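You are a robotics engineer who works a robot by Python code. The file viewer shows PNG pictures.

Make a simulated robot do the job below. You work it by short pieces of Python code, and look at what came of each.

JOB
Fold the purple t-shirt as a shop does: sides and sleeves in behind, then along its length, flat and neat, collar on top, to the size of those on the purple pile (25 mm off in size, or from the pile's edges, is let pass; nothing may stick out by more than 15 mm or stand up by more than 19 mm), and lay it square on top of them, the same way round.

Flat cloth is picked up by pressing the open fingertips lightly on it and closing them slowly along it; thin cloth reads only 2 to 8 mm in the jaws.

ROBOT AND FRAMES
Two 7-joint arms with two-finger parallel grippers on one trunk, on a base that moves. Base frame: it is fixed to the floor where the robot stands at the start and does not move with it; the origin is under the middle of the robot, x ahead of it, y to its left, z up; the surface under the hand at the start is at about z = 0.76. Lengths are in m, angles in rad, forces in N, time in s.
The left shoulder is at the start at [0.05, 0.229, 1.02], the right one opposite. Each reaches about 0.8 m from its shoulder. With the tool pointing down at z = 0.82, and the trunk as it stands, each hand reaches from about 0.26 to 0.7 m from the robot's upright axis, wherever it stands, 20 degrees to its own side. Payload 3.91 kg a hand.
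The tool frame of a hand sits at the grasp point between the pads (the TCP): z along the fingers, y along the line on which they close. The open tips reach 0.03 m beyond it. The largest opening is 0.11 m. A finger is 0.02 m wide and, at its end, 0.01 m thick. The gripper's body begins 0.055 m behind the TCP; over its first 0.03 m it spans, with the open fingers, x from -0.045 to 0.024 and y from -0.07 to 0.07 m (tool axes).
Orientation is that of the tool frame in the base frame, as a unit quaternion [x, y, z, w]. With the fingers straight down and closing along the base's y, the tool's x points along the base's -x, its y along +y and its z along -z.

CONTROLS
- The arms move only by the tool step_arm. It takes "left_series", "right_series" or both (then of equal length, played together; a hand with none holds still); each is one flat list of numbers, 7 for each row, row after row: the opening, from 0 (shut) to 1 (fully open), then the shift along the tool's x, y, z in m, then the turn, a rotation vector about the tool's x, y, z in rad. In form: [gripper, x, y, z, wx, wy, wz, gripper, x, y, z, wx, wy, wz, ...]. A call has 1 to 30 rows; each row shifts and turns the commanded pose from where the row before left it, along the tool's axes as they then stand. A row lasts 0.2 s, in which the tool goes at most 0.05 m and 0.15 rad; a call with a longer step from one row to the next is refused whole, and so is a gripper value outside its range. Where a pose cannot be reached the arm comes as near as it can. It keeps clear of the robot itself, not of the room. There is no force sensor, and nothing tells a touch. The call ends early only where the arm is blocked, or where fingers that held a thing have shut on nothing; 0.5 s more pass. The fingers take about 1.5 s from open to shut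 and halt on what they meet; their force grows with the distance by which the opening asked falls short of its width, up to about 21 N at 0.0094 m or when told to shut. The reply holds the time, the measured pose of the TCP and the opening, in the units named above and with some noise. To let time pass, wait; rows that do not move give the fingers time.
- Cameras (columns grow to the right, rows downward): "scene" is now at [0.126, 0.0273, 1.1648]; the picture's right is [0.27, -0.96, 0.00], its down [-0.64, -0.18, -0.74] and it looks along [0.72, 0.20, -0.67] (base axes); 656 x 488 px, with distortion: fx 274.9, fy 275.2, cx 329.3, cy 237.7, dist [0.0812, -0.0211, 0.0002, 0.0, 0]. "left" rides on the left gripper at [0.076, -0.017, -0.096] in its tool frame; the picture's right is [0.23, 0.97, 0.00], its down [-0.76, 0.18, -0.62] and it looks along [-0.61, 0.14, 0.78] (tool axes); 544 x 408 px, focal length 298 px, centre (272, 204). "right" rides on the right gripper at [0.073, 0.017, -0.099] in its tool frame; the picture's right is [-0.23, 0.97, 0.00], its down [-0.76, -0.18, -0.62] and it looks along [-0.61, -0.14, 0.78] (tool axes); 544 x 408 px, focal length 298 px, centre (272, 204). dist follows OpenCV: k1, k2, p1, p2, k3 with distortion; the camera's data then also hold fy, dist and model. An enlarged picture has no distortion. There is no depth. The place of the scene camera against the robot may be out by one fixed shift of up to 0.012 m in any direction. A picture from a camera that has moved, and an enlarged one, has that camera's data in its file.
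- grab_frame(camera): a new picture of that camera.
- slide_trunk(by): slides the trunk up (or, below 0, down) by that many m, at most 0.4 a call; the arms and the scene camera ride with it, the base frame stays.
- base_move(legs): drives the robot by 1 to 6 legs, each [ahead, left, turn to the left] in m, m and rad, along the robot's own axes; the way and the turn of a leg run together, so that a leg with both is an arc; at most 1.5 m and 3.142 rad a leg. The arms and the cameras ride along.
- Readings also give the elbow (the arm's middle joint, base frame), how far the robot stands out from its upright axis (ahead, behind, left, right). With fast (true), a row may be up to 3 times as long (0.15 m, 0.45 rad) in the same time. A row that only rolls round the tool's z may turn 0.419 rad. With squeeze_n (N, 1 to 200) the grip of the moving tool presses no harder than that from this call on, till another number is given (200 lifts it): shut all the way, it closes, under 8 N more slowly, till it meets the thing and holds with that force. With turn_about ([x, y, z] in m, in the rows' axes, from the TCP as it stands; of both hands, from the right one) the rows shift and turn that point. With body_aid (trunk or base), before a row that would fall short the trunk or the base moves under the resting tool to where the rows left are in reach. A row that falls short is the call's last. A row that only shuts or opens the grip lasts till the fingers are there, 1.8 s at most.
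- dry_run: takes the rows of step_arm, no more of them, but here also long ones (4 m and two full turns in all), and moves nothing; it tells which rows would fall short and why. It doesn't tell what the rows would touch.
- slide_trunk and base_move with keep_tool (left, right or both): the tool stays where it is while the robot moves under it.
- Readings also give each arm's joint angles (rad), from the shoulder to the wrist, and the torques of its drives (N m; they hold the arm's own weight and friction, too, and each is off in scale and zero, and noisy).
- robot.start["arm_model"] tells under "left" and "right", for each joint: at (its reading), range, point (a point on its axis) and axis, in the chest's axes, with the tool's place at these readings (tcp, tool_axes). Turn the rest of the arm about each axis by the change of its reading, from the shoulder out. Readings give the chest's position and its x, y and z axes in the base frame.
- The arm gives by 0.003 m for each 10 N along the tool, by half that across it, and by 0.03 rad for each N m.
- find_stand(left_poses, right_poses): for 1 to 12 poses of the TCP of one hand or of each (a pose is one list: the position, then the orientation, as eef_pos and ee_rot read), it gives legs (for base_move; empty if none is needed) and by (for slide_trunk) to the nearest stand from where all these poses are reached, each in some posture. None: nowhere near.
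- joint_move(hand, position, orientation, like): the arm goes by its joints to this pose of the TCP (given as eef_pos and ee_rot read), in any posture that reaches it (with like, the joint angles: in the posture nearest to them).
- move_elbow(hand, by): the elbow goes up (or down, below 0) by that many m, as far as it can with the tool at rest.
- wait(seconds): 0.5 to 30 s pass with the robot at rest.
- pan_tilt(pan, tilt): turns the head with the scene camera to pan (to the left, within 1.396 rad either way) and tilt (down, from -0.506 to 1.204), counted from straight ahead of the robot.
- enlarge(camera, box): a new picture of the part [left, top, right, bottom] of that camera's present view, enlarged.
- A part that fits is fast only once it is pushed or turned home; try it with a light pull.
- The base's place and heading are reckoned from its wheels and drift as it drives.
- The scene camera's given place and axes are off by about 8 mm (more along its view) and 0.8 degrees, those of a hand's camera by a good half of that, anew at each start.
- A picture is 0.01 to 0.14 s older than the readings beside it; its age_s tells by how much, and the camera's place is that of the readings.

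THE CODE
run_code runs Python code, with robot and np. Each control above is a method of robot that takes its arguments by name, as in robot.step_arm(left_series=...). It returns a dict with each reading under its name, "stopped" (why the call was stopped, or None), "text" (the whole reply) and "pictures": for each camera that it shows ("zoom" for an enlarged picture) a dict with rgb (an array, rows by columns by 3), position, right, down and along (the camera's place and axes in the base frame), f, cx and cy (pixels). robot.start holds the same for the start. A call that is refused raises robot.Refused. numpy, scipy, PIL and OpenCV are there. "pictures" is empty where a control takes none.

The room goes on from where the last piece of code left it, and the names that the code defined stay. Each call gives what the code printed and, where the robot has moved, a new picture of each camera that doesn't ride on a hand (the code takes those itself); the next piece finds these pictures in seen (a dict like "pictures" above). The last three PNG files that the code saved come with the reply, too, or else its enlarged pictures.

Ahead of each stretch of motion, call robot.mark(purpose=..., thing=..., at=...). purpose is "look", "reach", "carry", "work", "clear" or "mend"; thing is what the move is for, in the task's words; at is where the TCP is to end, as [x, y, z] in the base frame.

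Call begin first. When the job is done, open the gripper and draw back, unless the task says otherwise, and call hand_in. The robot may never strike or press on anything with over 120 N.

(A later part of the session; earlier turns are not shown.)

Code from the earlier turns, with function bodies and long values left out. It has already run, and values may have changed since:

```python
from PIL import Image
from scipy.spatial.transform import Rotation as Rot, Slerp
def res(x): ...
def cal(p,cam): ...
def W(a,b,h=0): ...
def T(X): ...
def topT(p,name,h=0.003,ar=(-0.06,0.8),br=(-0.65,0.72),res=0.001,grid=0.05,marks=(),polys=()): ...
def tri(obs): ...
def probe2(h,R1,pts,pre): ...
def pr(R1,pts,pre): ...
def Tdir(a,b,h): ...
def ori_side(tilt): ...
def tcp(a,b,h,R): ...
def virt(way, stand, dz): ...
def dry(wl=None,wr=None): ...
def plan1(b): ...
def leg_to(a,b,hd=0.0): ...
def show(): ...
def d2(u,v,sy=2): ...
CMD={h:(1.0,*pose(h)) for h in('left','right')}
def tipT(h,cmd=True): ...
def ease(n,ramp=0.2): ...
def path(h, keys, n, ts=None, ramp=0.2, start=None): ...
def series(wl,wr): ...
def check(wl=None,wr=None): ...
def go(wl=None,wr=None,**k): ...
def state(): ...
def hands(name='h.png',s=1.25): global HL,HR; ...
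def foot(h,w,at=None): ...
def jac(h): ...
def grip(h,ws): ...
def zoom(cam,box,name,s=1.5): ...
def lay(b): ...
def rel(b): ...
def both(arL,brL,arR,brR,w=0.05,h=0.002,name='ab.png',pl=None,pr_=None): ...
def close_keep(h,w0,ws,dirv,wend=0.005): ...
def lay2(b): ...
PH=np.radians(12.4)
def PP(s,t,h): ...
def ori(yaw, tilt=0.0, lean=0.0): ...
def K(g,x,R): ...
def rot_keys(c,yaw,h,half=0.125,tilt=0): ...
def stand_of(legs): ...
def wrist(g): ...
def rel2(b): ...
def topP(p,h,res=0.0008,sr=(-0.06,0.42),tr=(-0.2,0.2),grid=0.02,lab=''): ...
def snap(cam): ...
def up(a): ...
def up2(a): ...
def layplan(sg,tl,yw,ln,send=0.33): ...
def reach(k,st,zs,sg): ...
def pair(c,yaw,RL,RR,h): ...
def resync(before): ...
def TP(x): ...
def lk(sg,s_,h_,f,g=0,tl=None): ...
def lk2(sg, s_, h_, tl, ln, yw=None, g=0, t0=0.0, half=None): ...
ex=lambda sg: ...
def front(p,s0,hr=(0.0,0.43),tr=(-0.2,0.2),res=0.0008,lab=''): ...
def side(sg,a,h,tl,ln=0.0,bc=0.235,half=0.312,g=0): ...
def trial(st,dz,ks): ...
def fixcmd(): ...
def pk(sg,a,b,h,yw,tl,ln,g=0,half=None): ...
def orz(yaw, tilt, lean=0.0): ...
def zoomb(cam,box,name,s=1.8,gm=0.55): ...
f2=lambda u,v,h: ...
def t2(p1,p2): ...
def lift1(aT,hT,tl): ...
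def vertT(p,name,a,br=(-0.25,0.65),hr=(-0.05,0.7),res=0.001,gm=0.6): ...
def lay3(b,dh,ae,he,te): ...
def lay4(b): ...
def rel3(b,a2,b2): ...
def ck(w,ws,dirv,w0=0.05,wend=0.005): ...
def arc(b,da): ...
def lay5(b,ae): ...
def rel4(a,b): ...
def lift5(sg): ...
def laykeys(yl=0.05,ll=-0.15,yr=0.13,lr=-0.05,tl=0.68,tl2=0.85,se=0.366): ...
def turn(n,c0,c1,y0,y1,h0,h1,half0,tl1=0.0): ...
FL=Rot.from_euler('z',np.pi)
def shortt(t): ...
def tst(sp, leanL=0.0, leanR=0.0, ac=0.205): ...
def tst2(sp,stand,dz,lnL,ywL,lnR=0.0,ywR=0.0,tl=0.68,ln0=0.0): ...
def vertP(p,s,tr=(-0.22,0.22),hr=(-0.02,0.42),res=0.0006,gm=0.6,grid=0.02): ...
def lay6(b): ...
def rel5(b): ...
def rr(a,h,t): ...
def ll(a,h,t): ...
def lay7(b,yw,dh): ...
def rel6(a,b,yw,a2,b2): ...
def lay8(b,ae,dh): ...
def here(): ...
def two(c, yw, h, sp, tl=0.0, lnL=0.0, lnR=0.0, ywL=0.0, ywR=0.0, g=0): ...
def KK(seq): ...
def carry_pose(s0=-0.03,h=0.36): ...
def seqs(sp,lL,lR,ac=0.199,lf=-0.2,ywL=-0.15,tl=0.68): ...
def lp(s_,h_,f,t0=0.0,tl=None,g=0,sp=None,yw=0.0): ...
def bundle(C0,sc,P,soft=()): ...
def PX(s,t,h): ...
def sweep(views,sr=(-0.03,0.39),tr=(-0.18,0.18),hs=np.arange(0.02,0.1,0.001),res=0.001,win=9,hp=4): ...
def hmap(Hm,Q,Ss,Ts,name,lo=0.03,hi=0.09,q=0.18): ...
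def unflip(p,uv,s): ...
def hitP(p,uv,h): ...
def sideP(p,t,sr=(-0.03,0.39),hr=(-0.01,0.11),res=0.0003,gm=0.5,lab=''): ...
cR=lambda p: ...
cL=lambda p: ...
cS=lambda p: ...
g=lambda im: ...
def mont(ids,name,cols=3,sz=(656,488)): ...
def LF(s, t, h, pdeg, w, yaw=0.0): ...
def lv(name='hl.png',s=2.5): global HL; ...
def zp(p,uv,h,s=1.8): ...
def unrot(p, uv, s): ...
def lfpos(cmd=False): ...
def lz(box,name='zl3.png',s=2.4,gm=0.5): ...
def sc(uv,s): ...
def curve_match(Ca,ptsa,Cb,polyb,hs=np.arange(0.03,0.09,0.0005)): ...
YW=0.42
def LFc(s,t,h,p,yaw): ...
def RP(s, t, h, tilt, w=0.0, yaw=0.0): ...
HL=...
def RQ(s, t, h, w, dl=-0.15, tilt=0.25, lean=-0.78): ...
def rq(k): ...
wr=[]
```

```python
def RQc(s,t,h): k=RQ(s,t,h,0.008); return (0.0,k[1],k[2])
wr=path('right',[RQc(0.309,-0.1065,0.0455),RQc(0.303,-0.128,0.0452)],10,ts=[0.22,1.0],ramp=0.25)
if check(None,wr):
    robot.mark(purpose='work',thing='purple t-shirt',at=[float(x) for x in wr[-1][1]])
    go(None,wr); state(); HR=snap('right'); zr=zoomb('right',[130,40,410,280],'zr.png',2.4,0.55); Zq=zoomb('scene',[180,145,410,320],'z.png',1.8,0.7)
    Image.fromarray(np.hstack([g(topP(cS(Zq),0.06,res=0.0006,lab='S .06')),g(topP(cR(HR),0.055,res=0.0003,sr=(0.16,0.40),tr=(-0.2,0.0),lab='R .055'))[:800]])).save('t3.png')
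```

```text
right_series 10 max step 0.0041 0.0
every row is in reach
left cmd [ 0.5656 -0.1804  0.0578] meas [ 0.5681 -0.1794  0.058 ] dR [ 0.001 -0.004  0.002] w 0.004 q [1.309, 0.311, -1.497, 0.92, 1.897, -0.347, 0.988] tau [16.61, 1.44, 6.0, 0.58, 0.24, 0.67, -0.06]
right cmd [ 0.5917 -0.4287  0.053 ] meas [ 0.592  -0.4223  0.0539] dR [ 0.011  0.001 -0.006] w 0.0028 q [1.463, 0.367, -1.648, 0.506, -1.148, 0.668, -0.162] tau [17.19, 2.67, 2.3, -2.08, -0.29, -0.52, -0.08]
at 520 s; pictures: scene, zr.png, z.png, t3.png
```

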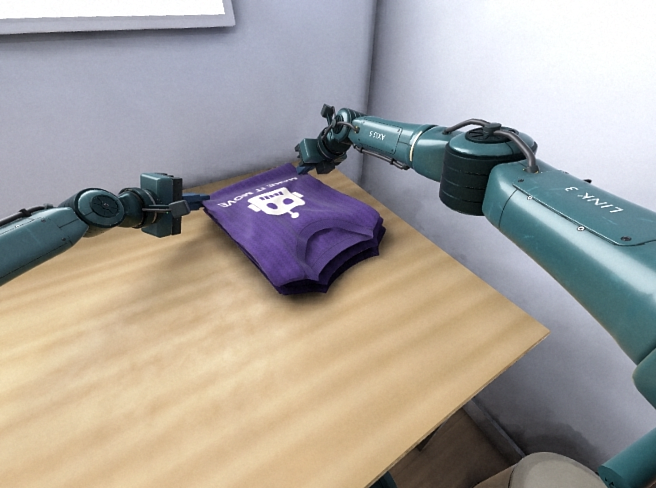

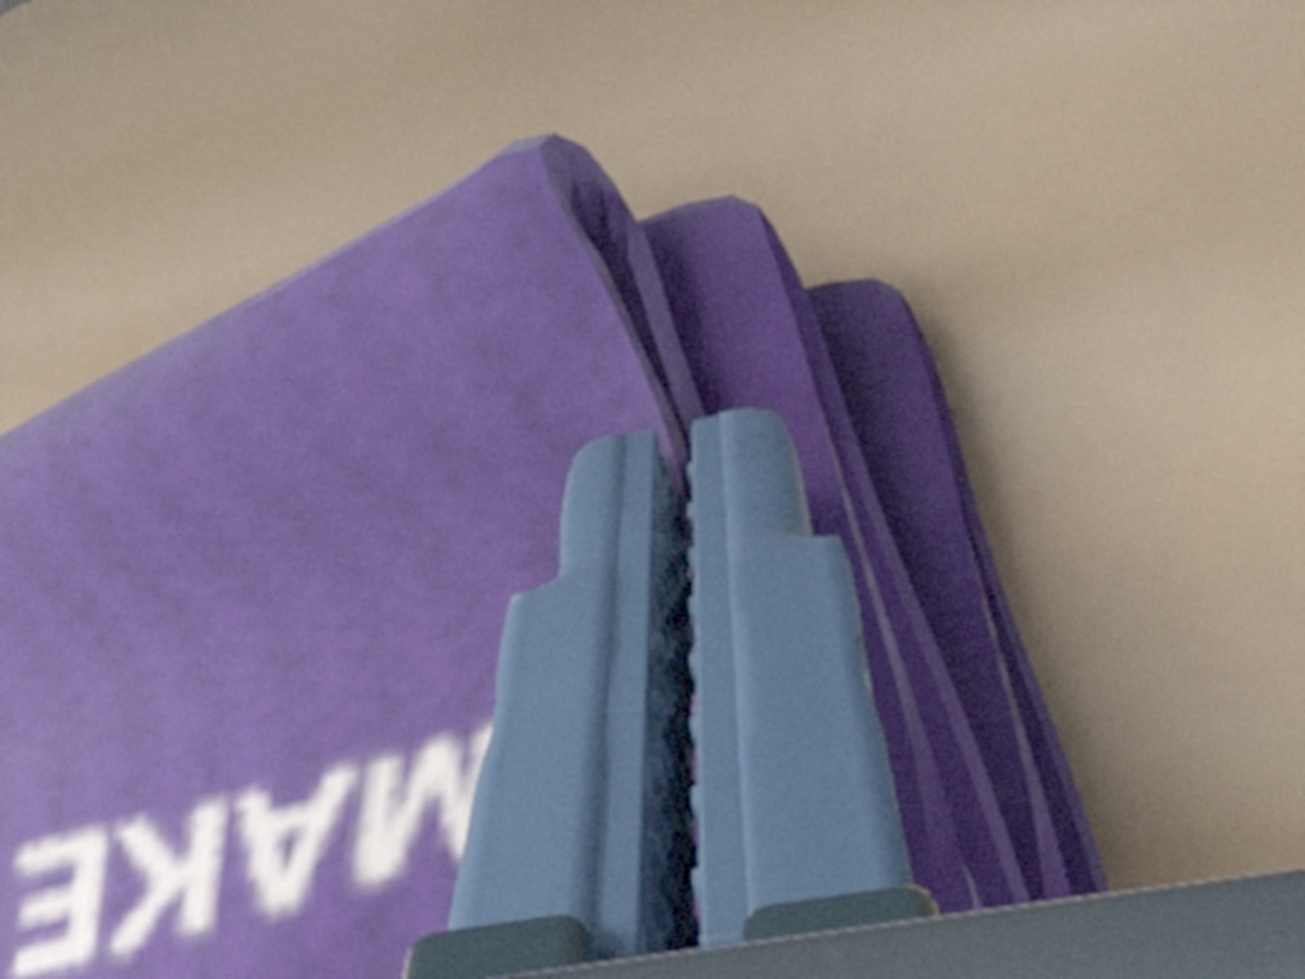

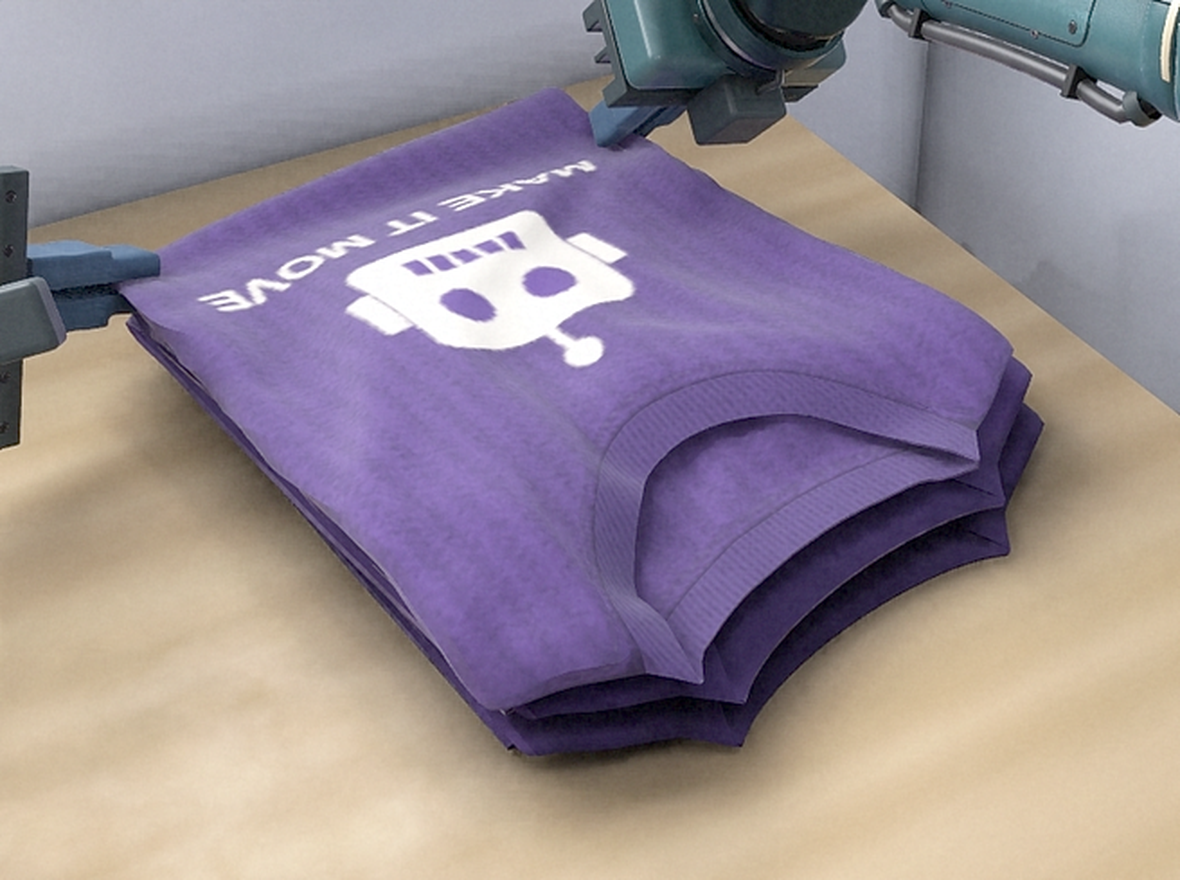

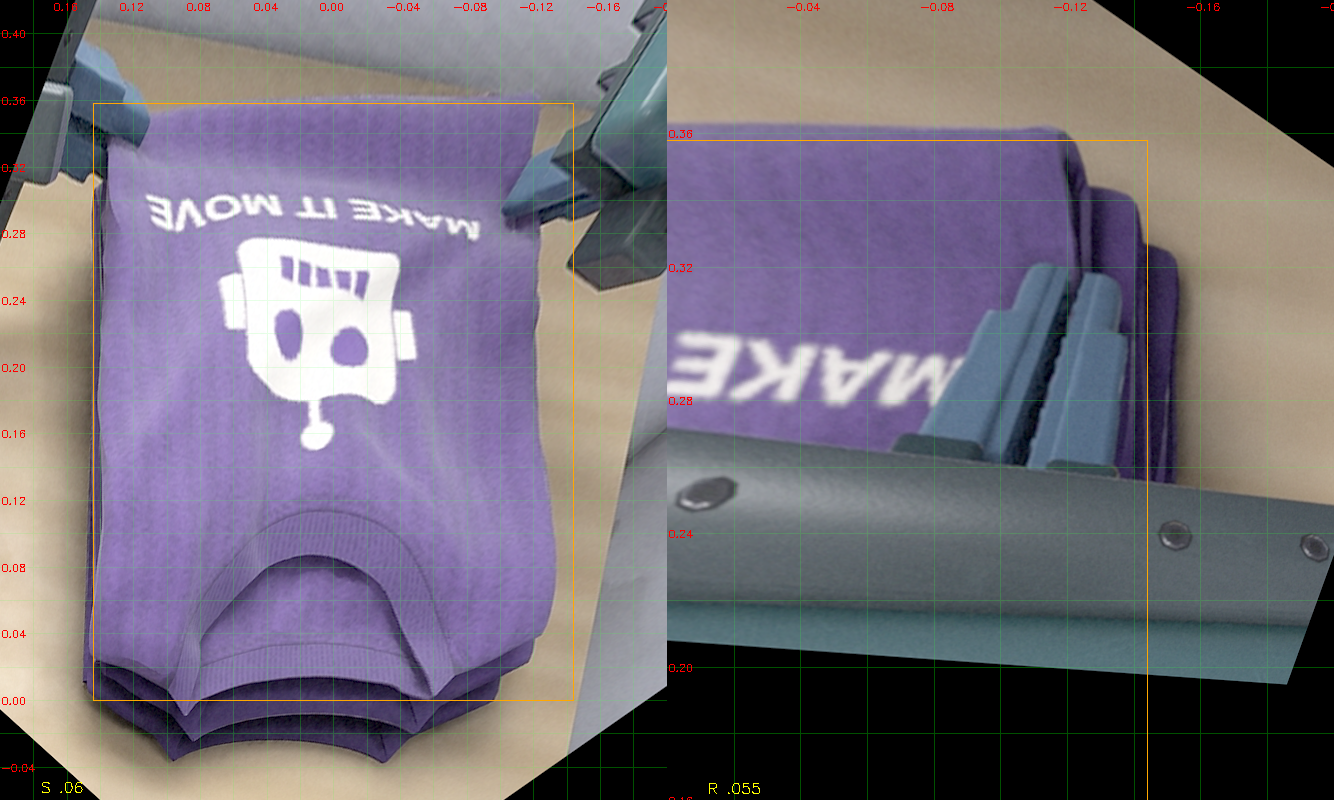

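```python
wl=path('left',[LF(0.336,0.126,0.047,26,0.03,YW),LF(0.333,0.150,0.047,24,0.045,YW),LF(0.315,0.185,0.06,26,0.07,YW*0.8)],16,ts=[0.4,0.72,1.0],ramp=0.15,start=(0.004/0.11,)+CMD['left'][1:])
for k in wl[::2]: print(round(k[0]*0.11,4),TP(T(k[1]+k[2].apply([0,k[0]*0.055+0.01,0.03]))).round(4))
if check(wl):
    robot.mark(purpose='clear',thing='purple t-shirt',at=[float(x) for x in wl[-1][1]])
    go(wl); state(); lv()
    Zq=zoomb('scene',[180,145,410,320],'z.png',1.8,0.7)
```

```text
0.0056 [0.3363 0.1254 0.0471]
0.0137 [0.3369 0.124  0.0474]
0.0228 [0.3366 0.1247 0.0473]
0.0314 [0.3359 0.1265 0.047 ]
0.038 [0.3351 0.1358 0.0466]
0.0445 [0.3332 0.1492 0.0469]
0.0566 [0.327  0.1649 0.0502]
0.0678 [0.3172 0.1815 0.0581]
left_series 16 max step 0.0112 0.023
every row is in reach
left cmd [ 0.5396 -0.1399  0.1004] meas [ 0.5413 -0.1386  0.1001] dR [ 0.003 -0.01  -0.002] w 0.071 q [1.367, 0.511, -1.492, 1.166, 1.93, -0.422, 0.991] tau [16.58, 0.77, 6.98, 0.91, 0.35, 0.68, -0.02]
right cmd [ 0.5917 -0.4287  0.053 ] meas [ 0.592  -0.4242  0.0538] dR [ 0.005  0.003 -0.007] w 0.0028 q [1.461, 0.367, -1.649, 0.503, -1.152, 0.667, -0.161] tau [17.63, 1.93, 2.44, -1.45, -0.12, -0.59, -0.02]
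at 524 s; pictures: scene, hl.png, z.png
```

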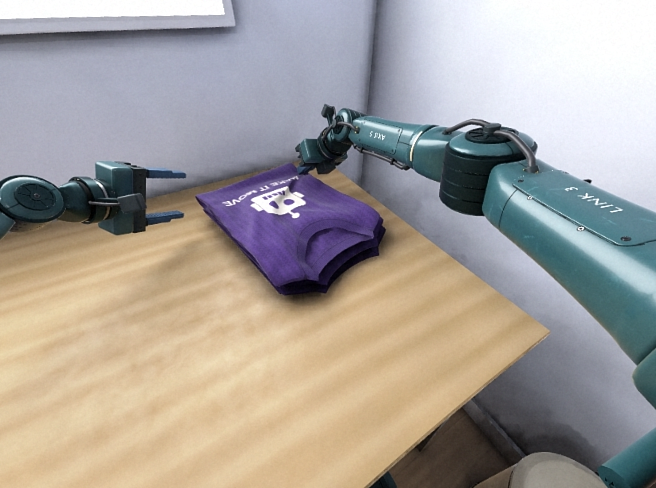

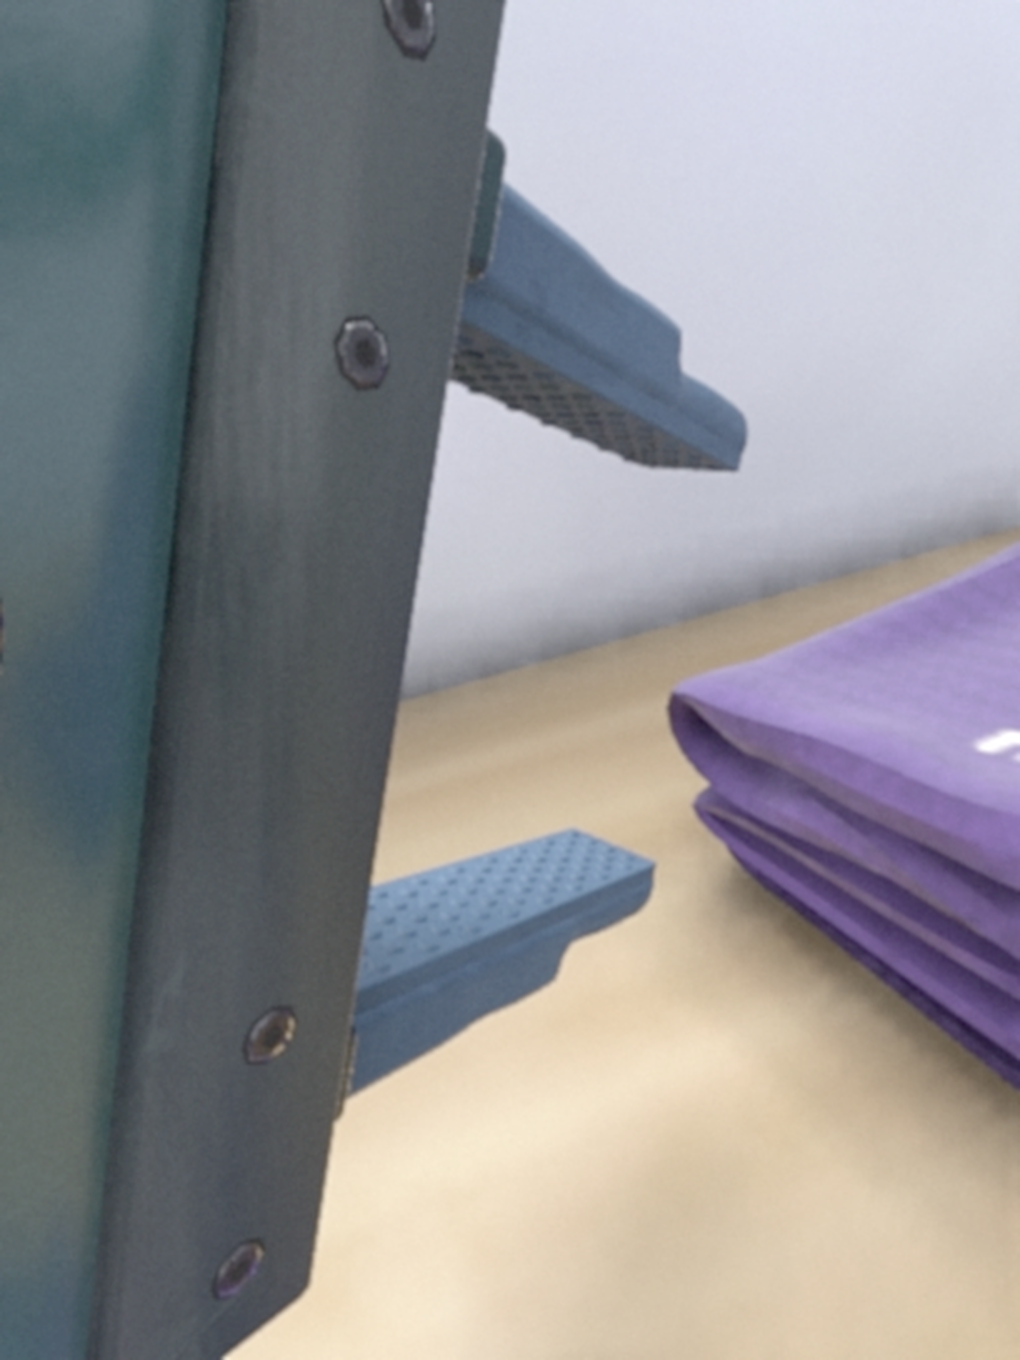

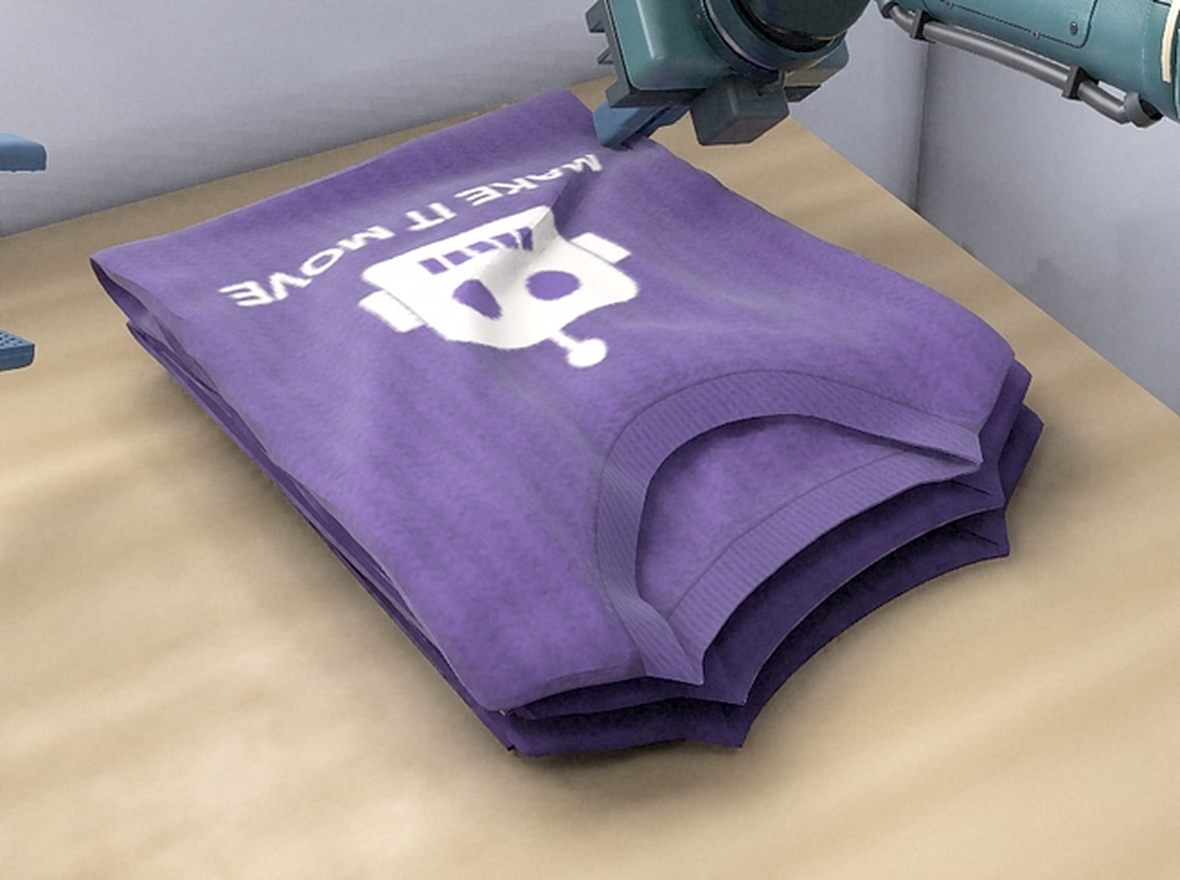

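```python
print([zp(Zq,(91,260),h).round(3) for h in (0.055,0.062,0.068)])
k1=RQ(0.303,-0.147,0.046,0.026); k2=RQ(0.302,-0.156,0.056,0.036)
Rv=ori(PH+np.pi/2-0.5,0.25,-0.55)*FL
wr=path('right',[RQ(0.303,-0.134,0.0475,0.012),k1,k2,RQ(0.285,-0.16,0.10,0.06)],15,ts=[0.2,0.42,0.62,1.0],ramp=0.15,start=(0.003/0.11,)+CMD['right'][1:])
for k in wr[::2]: print(round(k[0]*0.11,4),TP(T(k[1]+k[2].apply([-0.01,k[0]*0.055,0.03]))).round(4),TP(T(k[1]+k[2].apply([-0.01,-k[0]*0.055,0.03]))).round(4))
if check(None,wr):
    robot.mark(purpose='clear',thing='purple t-shirt',at=[float(x) for x in wr[-1][1]])
    go(None,wr); state(); HR=snap('right'); Image.fromarray(g(HR['rgb'])).resize((1360,1020),Image.LANCZOS).save('hr.png')
    Zq=zoomb('scene',[180,145,410,320],'z.png',1.8,0.7)
    Image.fromarray(np.hstack([g(topP(cS(Zq),0.06,res=0.0006,lab='S .06')),g(topP(cR(HR),0.06,res=0.0006,lab='R .06'))])).save('t3.png')
```

```text
[array([0.374, 0.132, 0.055]), array([0.362, 0.135, 0.062]), array([0.351, 0.137, 0.068])]
0.0043 [ 0.3033 -0.1267  0.0462] [ 0.3039 -0.1226  0.0473]
0.0104 [ 0.303  -0.1324  0.0475] [ 0.3045 -0.1224  0.0501]
0.0192 [ 0.3031 -0.1407  0.0467] [ 0.3059 -0.1223  0.0515]
0.0281 [ 0.3028 -0.1491  0.0466] [ 0.3069 -0.1222  0.0535]
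0.0356 [ 0.302  -0.1558  0.0555] [ 0.3072 -0.1217  0.0643]
0.0449 [ 0.2987 -0.1595  0.0682] [ 0.3053 -0.1164  0.0793]
0.0544 [ 0.2909 -0.1608  0.0866] [ 0.2988 -0.1087  0.1001]
0.06 [ 0.285 -0.16   0.1  ] [ 0.2937 -0.1025  0.1148]
right_series 15 max step 0.0114 0.0
every row is in reach
left cmd [ 0.5396 -0.1399  0.1004] meas [ 0.5415 -0.1389  0.0996] dR [ 0.003 -0.01  -0.002] w 0.071 q [1.367, 0.511, -1.492, 1.164, 1.93, -0.422, 0.991] tau [16.95, 1.26, 6.86, 1.16, 0.3, 0.75, 0.0]
right cmd [ 0.5793 -0.4387  0.1142] meas [ 0.5796 -0.4344  0.1135] dR [ 0.003 -0.002 -0.011] w 0.0586 q [1.588, 0.483, -1.702, 0.7, -1.215, 0.723, -0.01] tau [19.24, 0.31, 4.28, -0.73, 0.19, -0.72, 0.02]
at 527 s; pictures: scene, hr.png, z.png, t3.png
```

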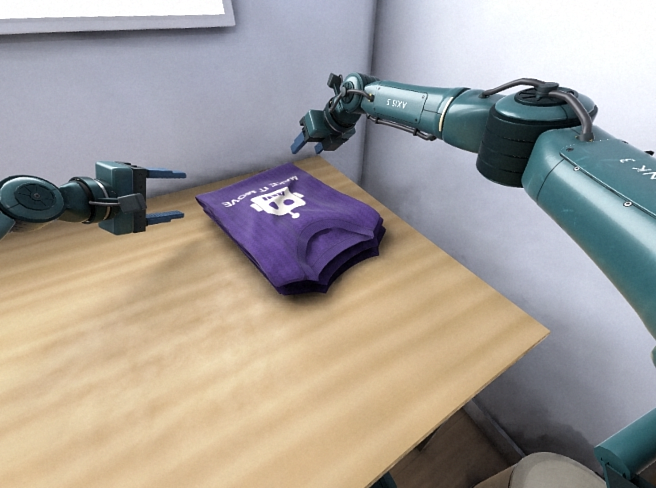

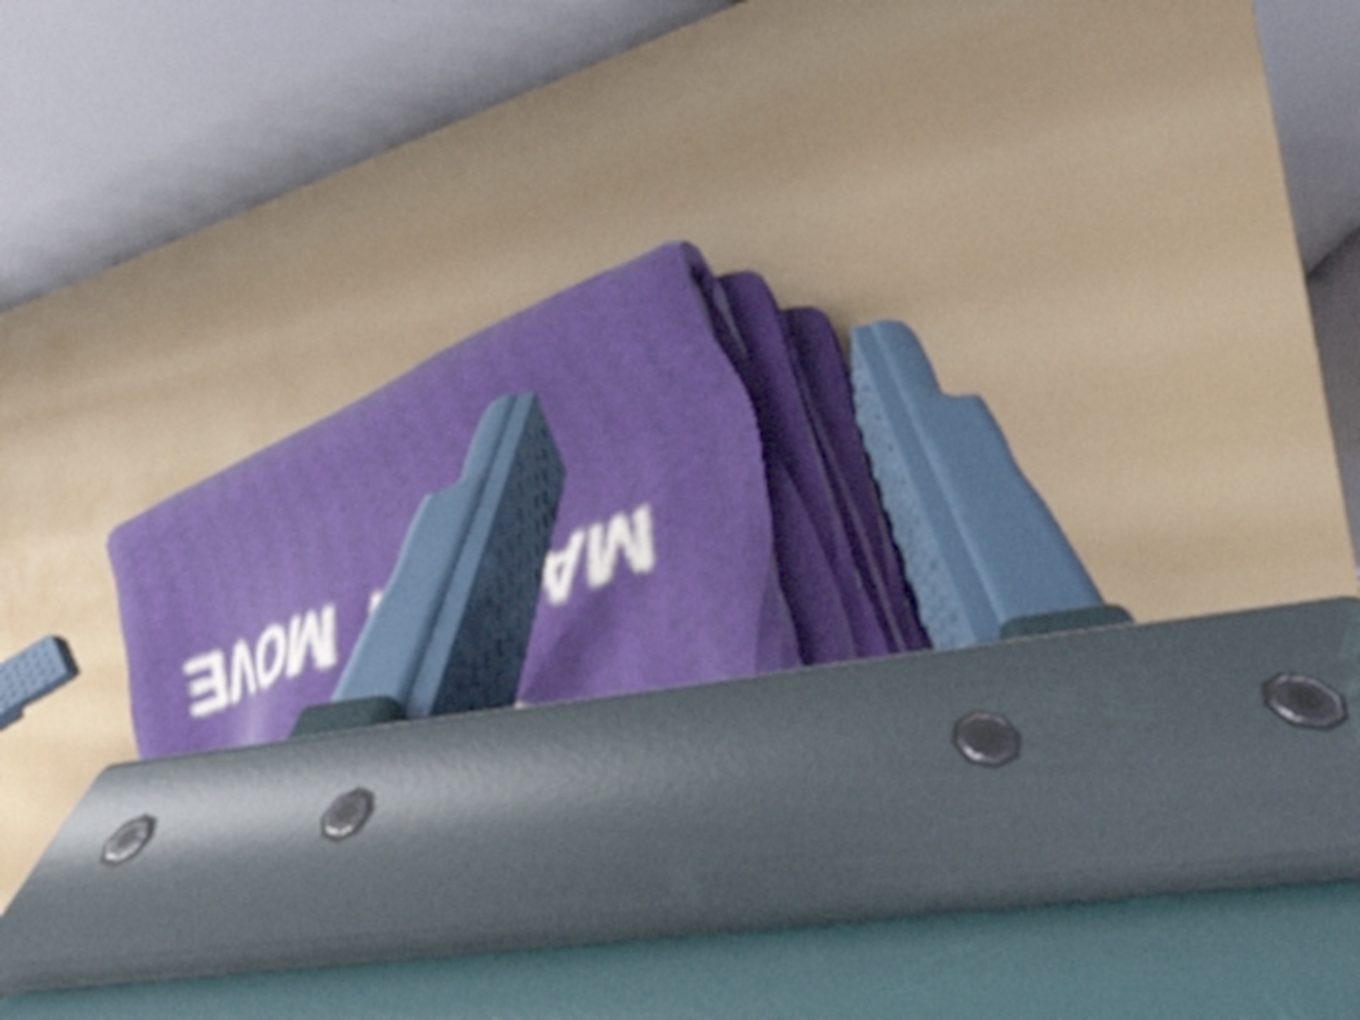

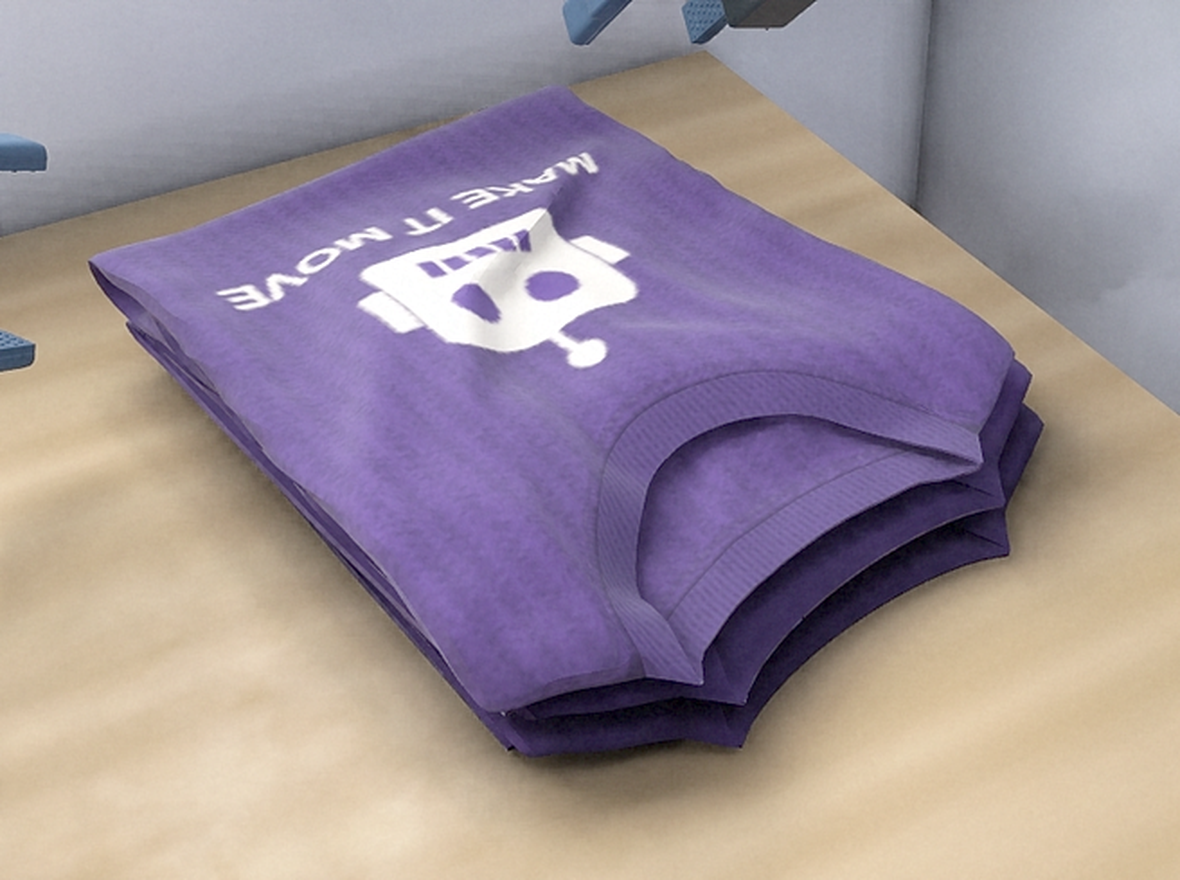

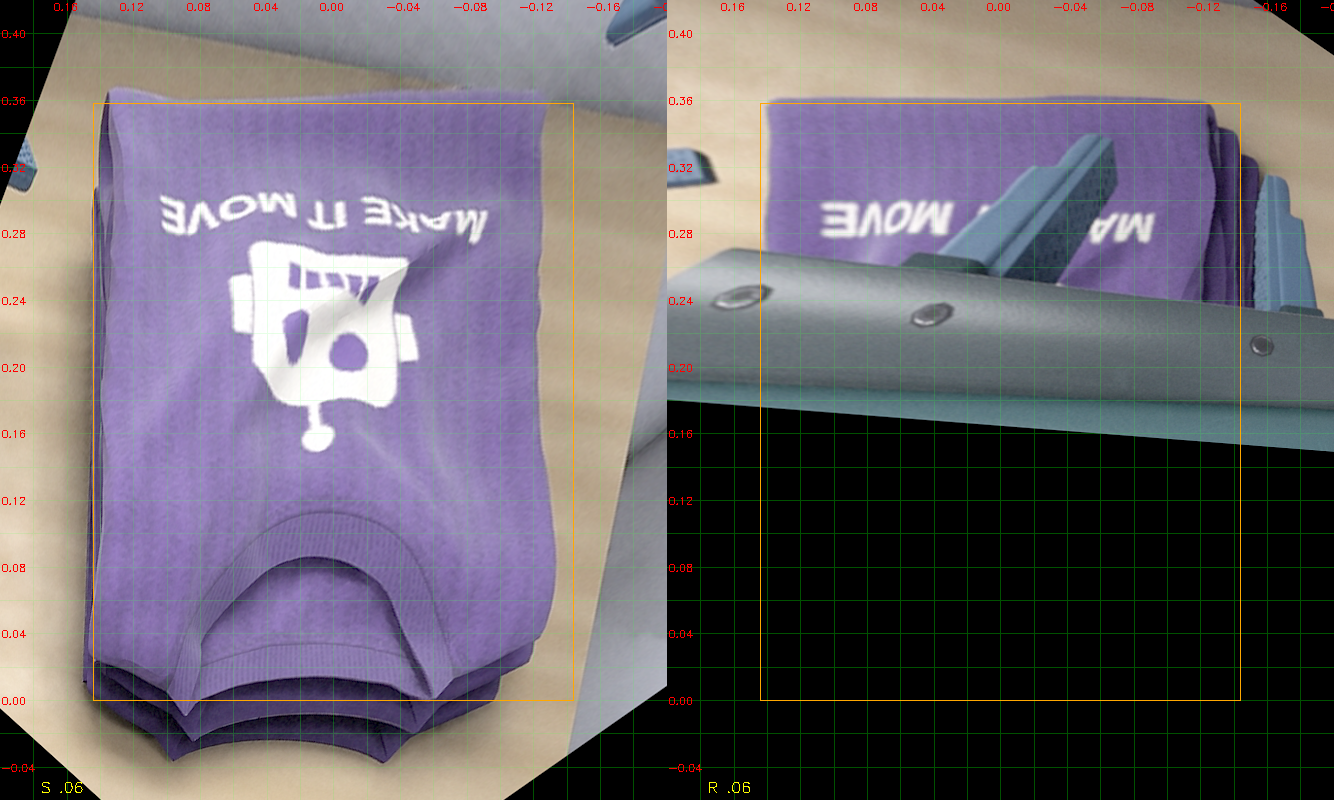

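```python
Rl5=ori(PH,0.25,-0.15); Rr5=ori(PH,0.25,0.1)*FL
wl=path('left',[(0.09,PP(0.26,0.16,0.15),Slerp([0,1],Rot.concatenate([CMD['left'][2],Rl5]))(0.45)),(0.11,PP(0.175,0.125,0.165),Rl5)],18,ts=[0.45,1.0],ramp=0.18)
wr=path('right',[(0.08,PP(0.24,-0.13,0.15),Slerp([0,1],Rot.concatenate([CMD['right'][2],Rr5]))(0.45)),(0.11,PP(0.165,-0.115,0.165),Rr5)],18,ts=[0.45,1.0],ramp=0.18)
if check(wl,wr):
    robot.mark(purpose='clear',thing='purple t-shirt',at=[float(x) for x in wl[-1][1]])
    go(wl,wr); state(); hands('h.png',1.6); Zq=zoomb('scene',[180,145,410,320],'z.png',1.8,0.7)
    Image.fromarray(np.hstack([g(topP(c,0.06,res=0.0007,lab=n)) for c,n in ((cL(HL),'L'),(cS(Zq),'S'),(cR(HR),'R'))])).save('t3.png')
```

```text
left_series 18 max step 0.0132 0.137
right_series 18 max step 0.0097 0.091
every row is in reach
left cmd [ 0.4054 -0.2117  0.165 ] meas [ 0.4076 -0.2117  0.1633] dR [-0.005  0.006 -0.006] w 0.1088 q [1.85, 0.03, -1.71, 1.105, 1.649, -1.396, -0.166] tau [16.0, 2.01, 5.83, -1.53, -0.07, 0.13, -0.02]
right cmd [ 0.4472 -0.4483  0.165 ] meas [ 0.4469 -0.4461  0.1646] dR [ 0.002 -0.005 -0.014] w 0.11 q [1.915, 0.567, -1.976, 0.913, -1.091, 1.339, 1.478] tau [18.09, -1.25, 4.34, -1.89, 0.01, -0.41, 0.03]
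at 531 s; pictures: scene, h.png, z.png, t3.png
```

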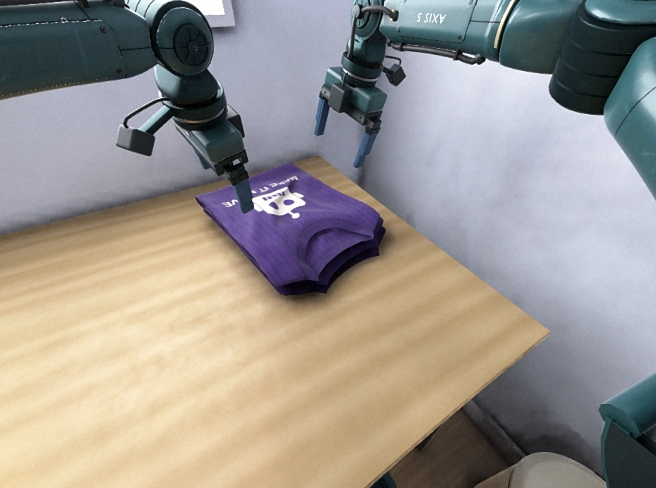

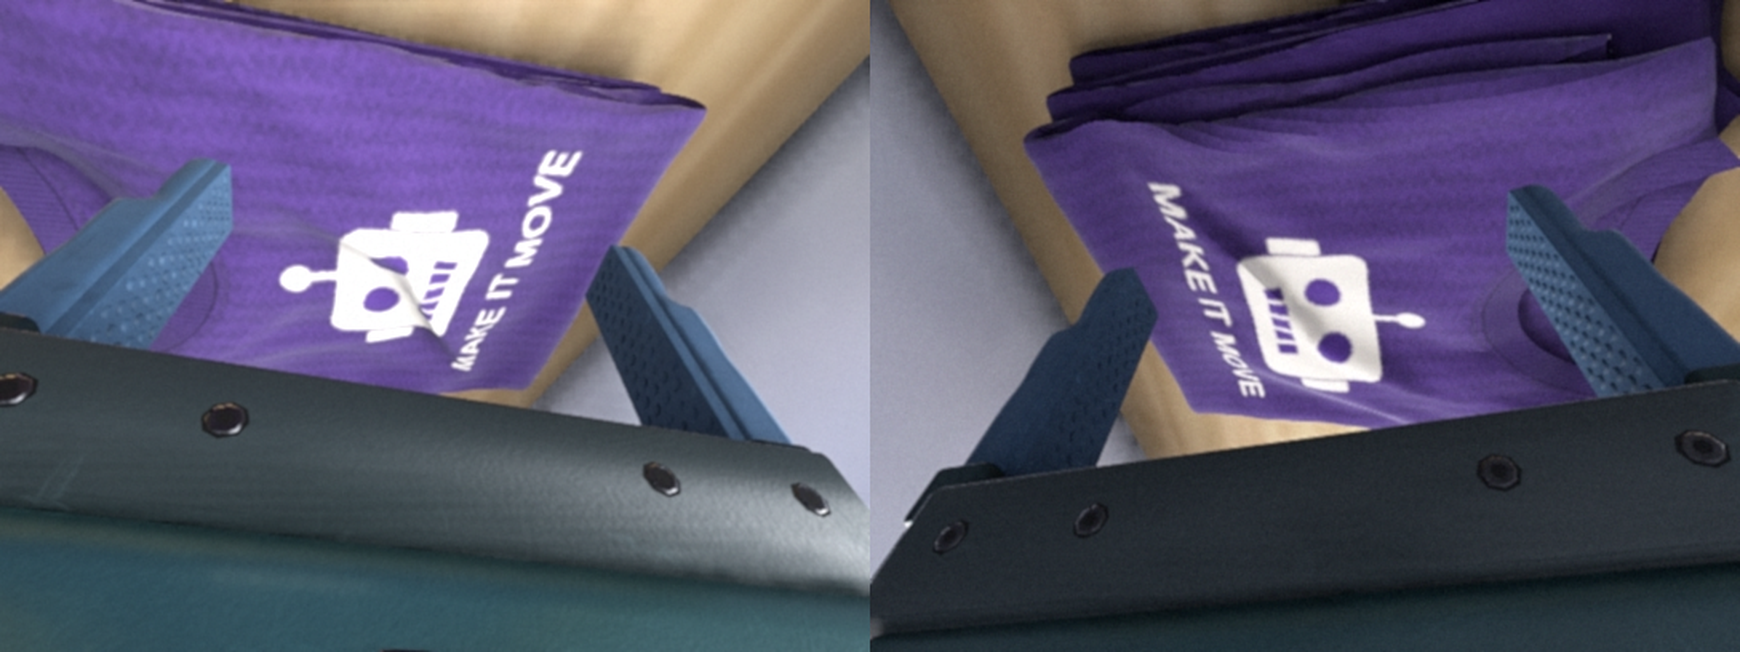

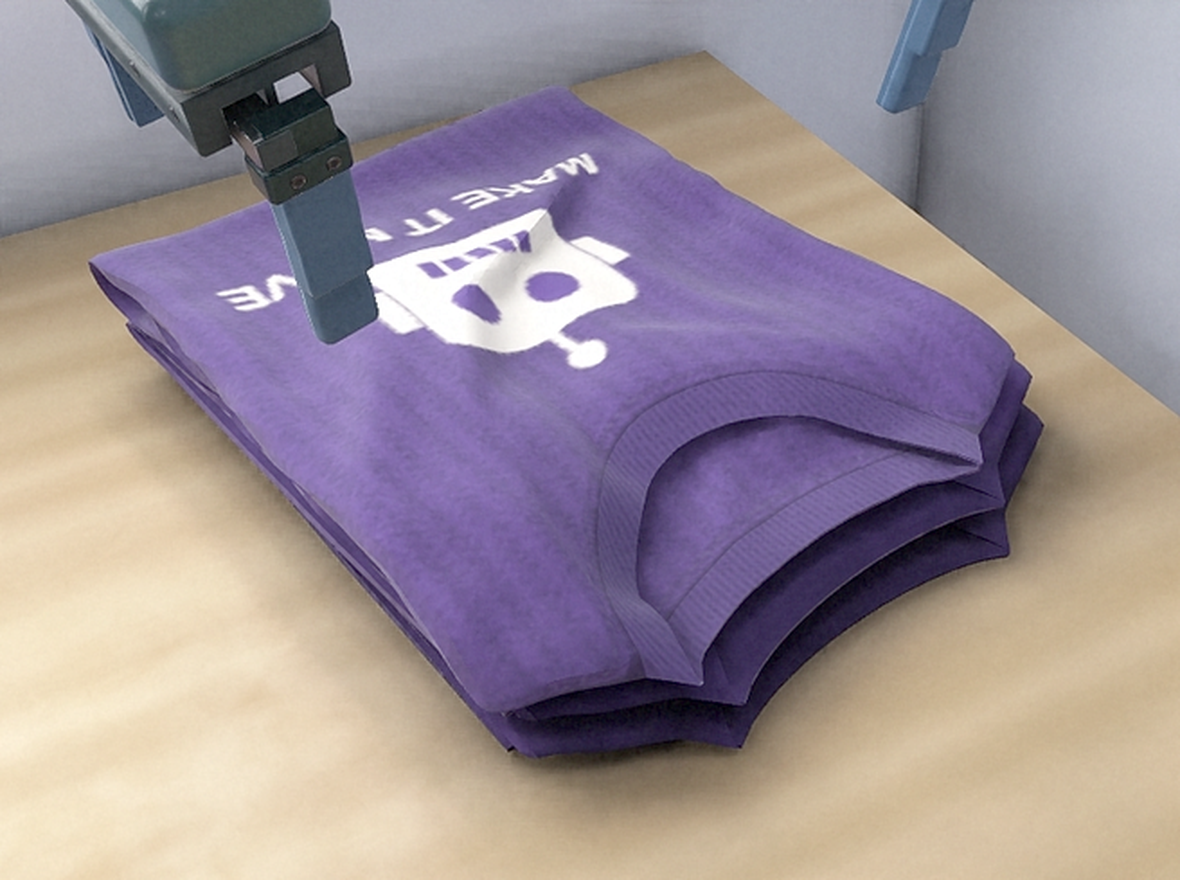

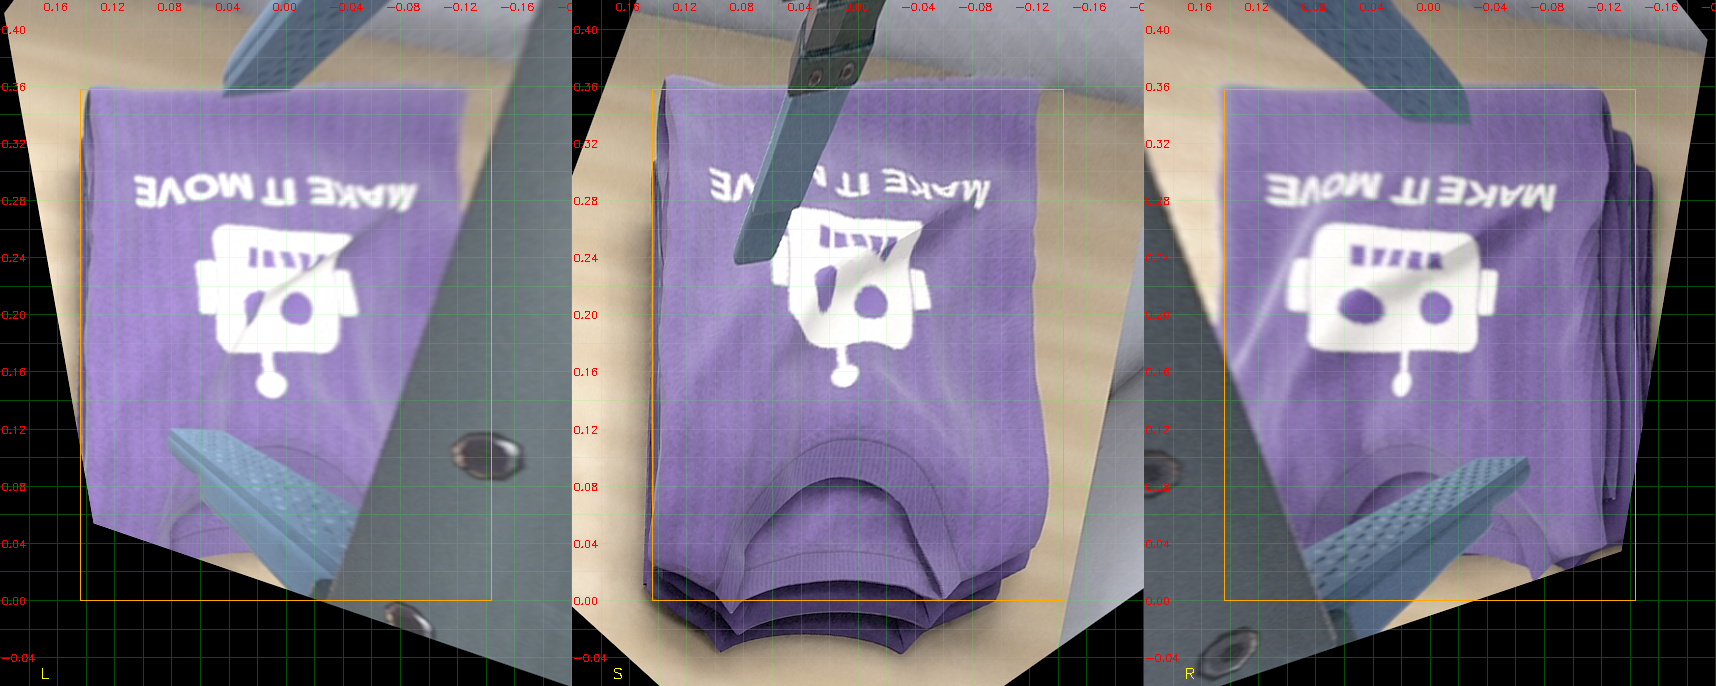

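```python
ZL=zoomb('left',[130,20,470,275],'zl.png',2.4,0.8); ZR=zoomb('right',[70,10,430,280],'zr.png',2.4,0.7); ZS=zoomb('scene',[180,145,410,320],'zs.png',2.0,0.7)
```

```text
at 531 s; pictures: zl.png, zr.png, zs.png
```

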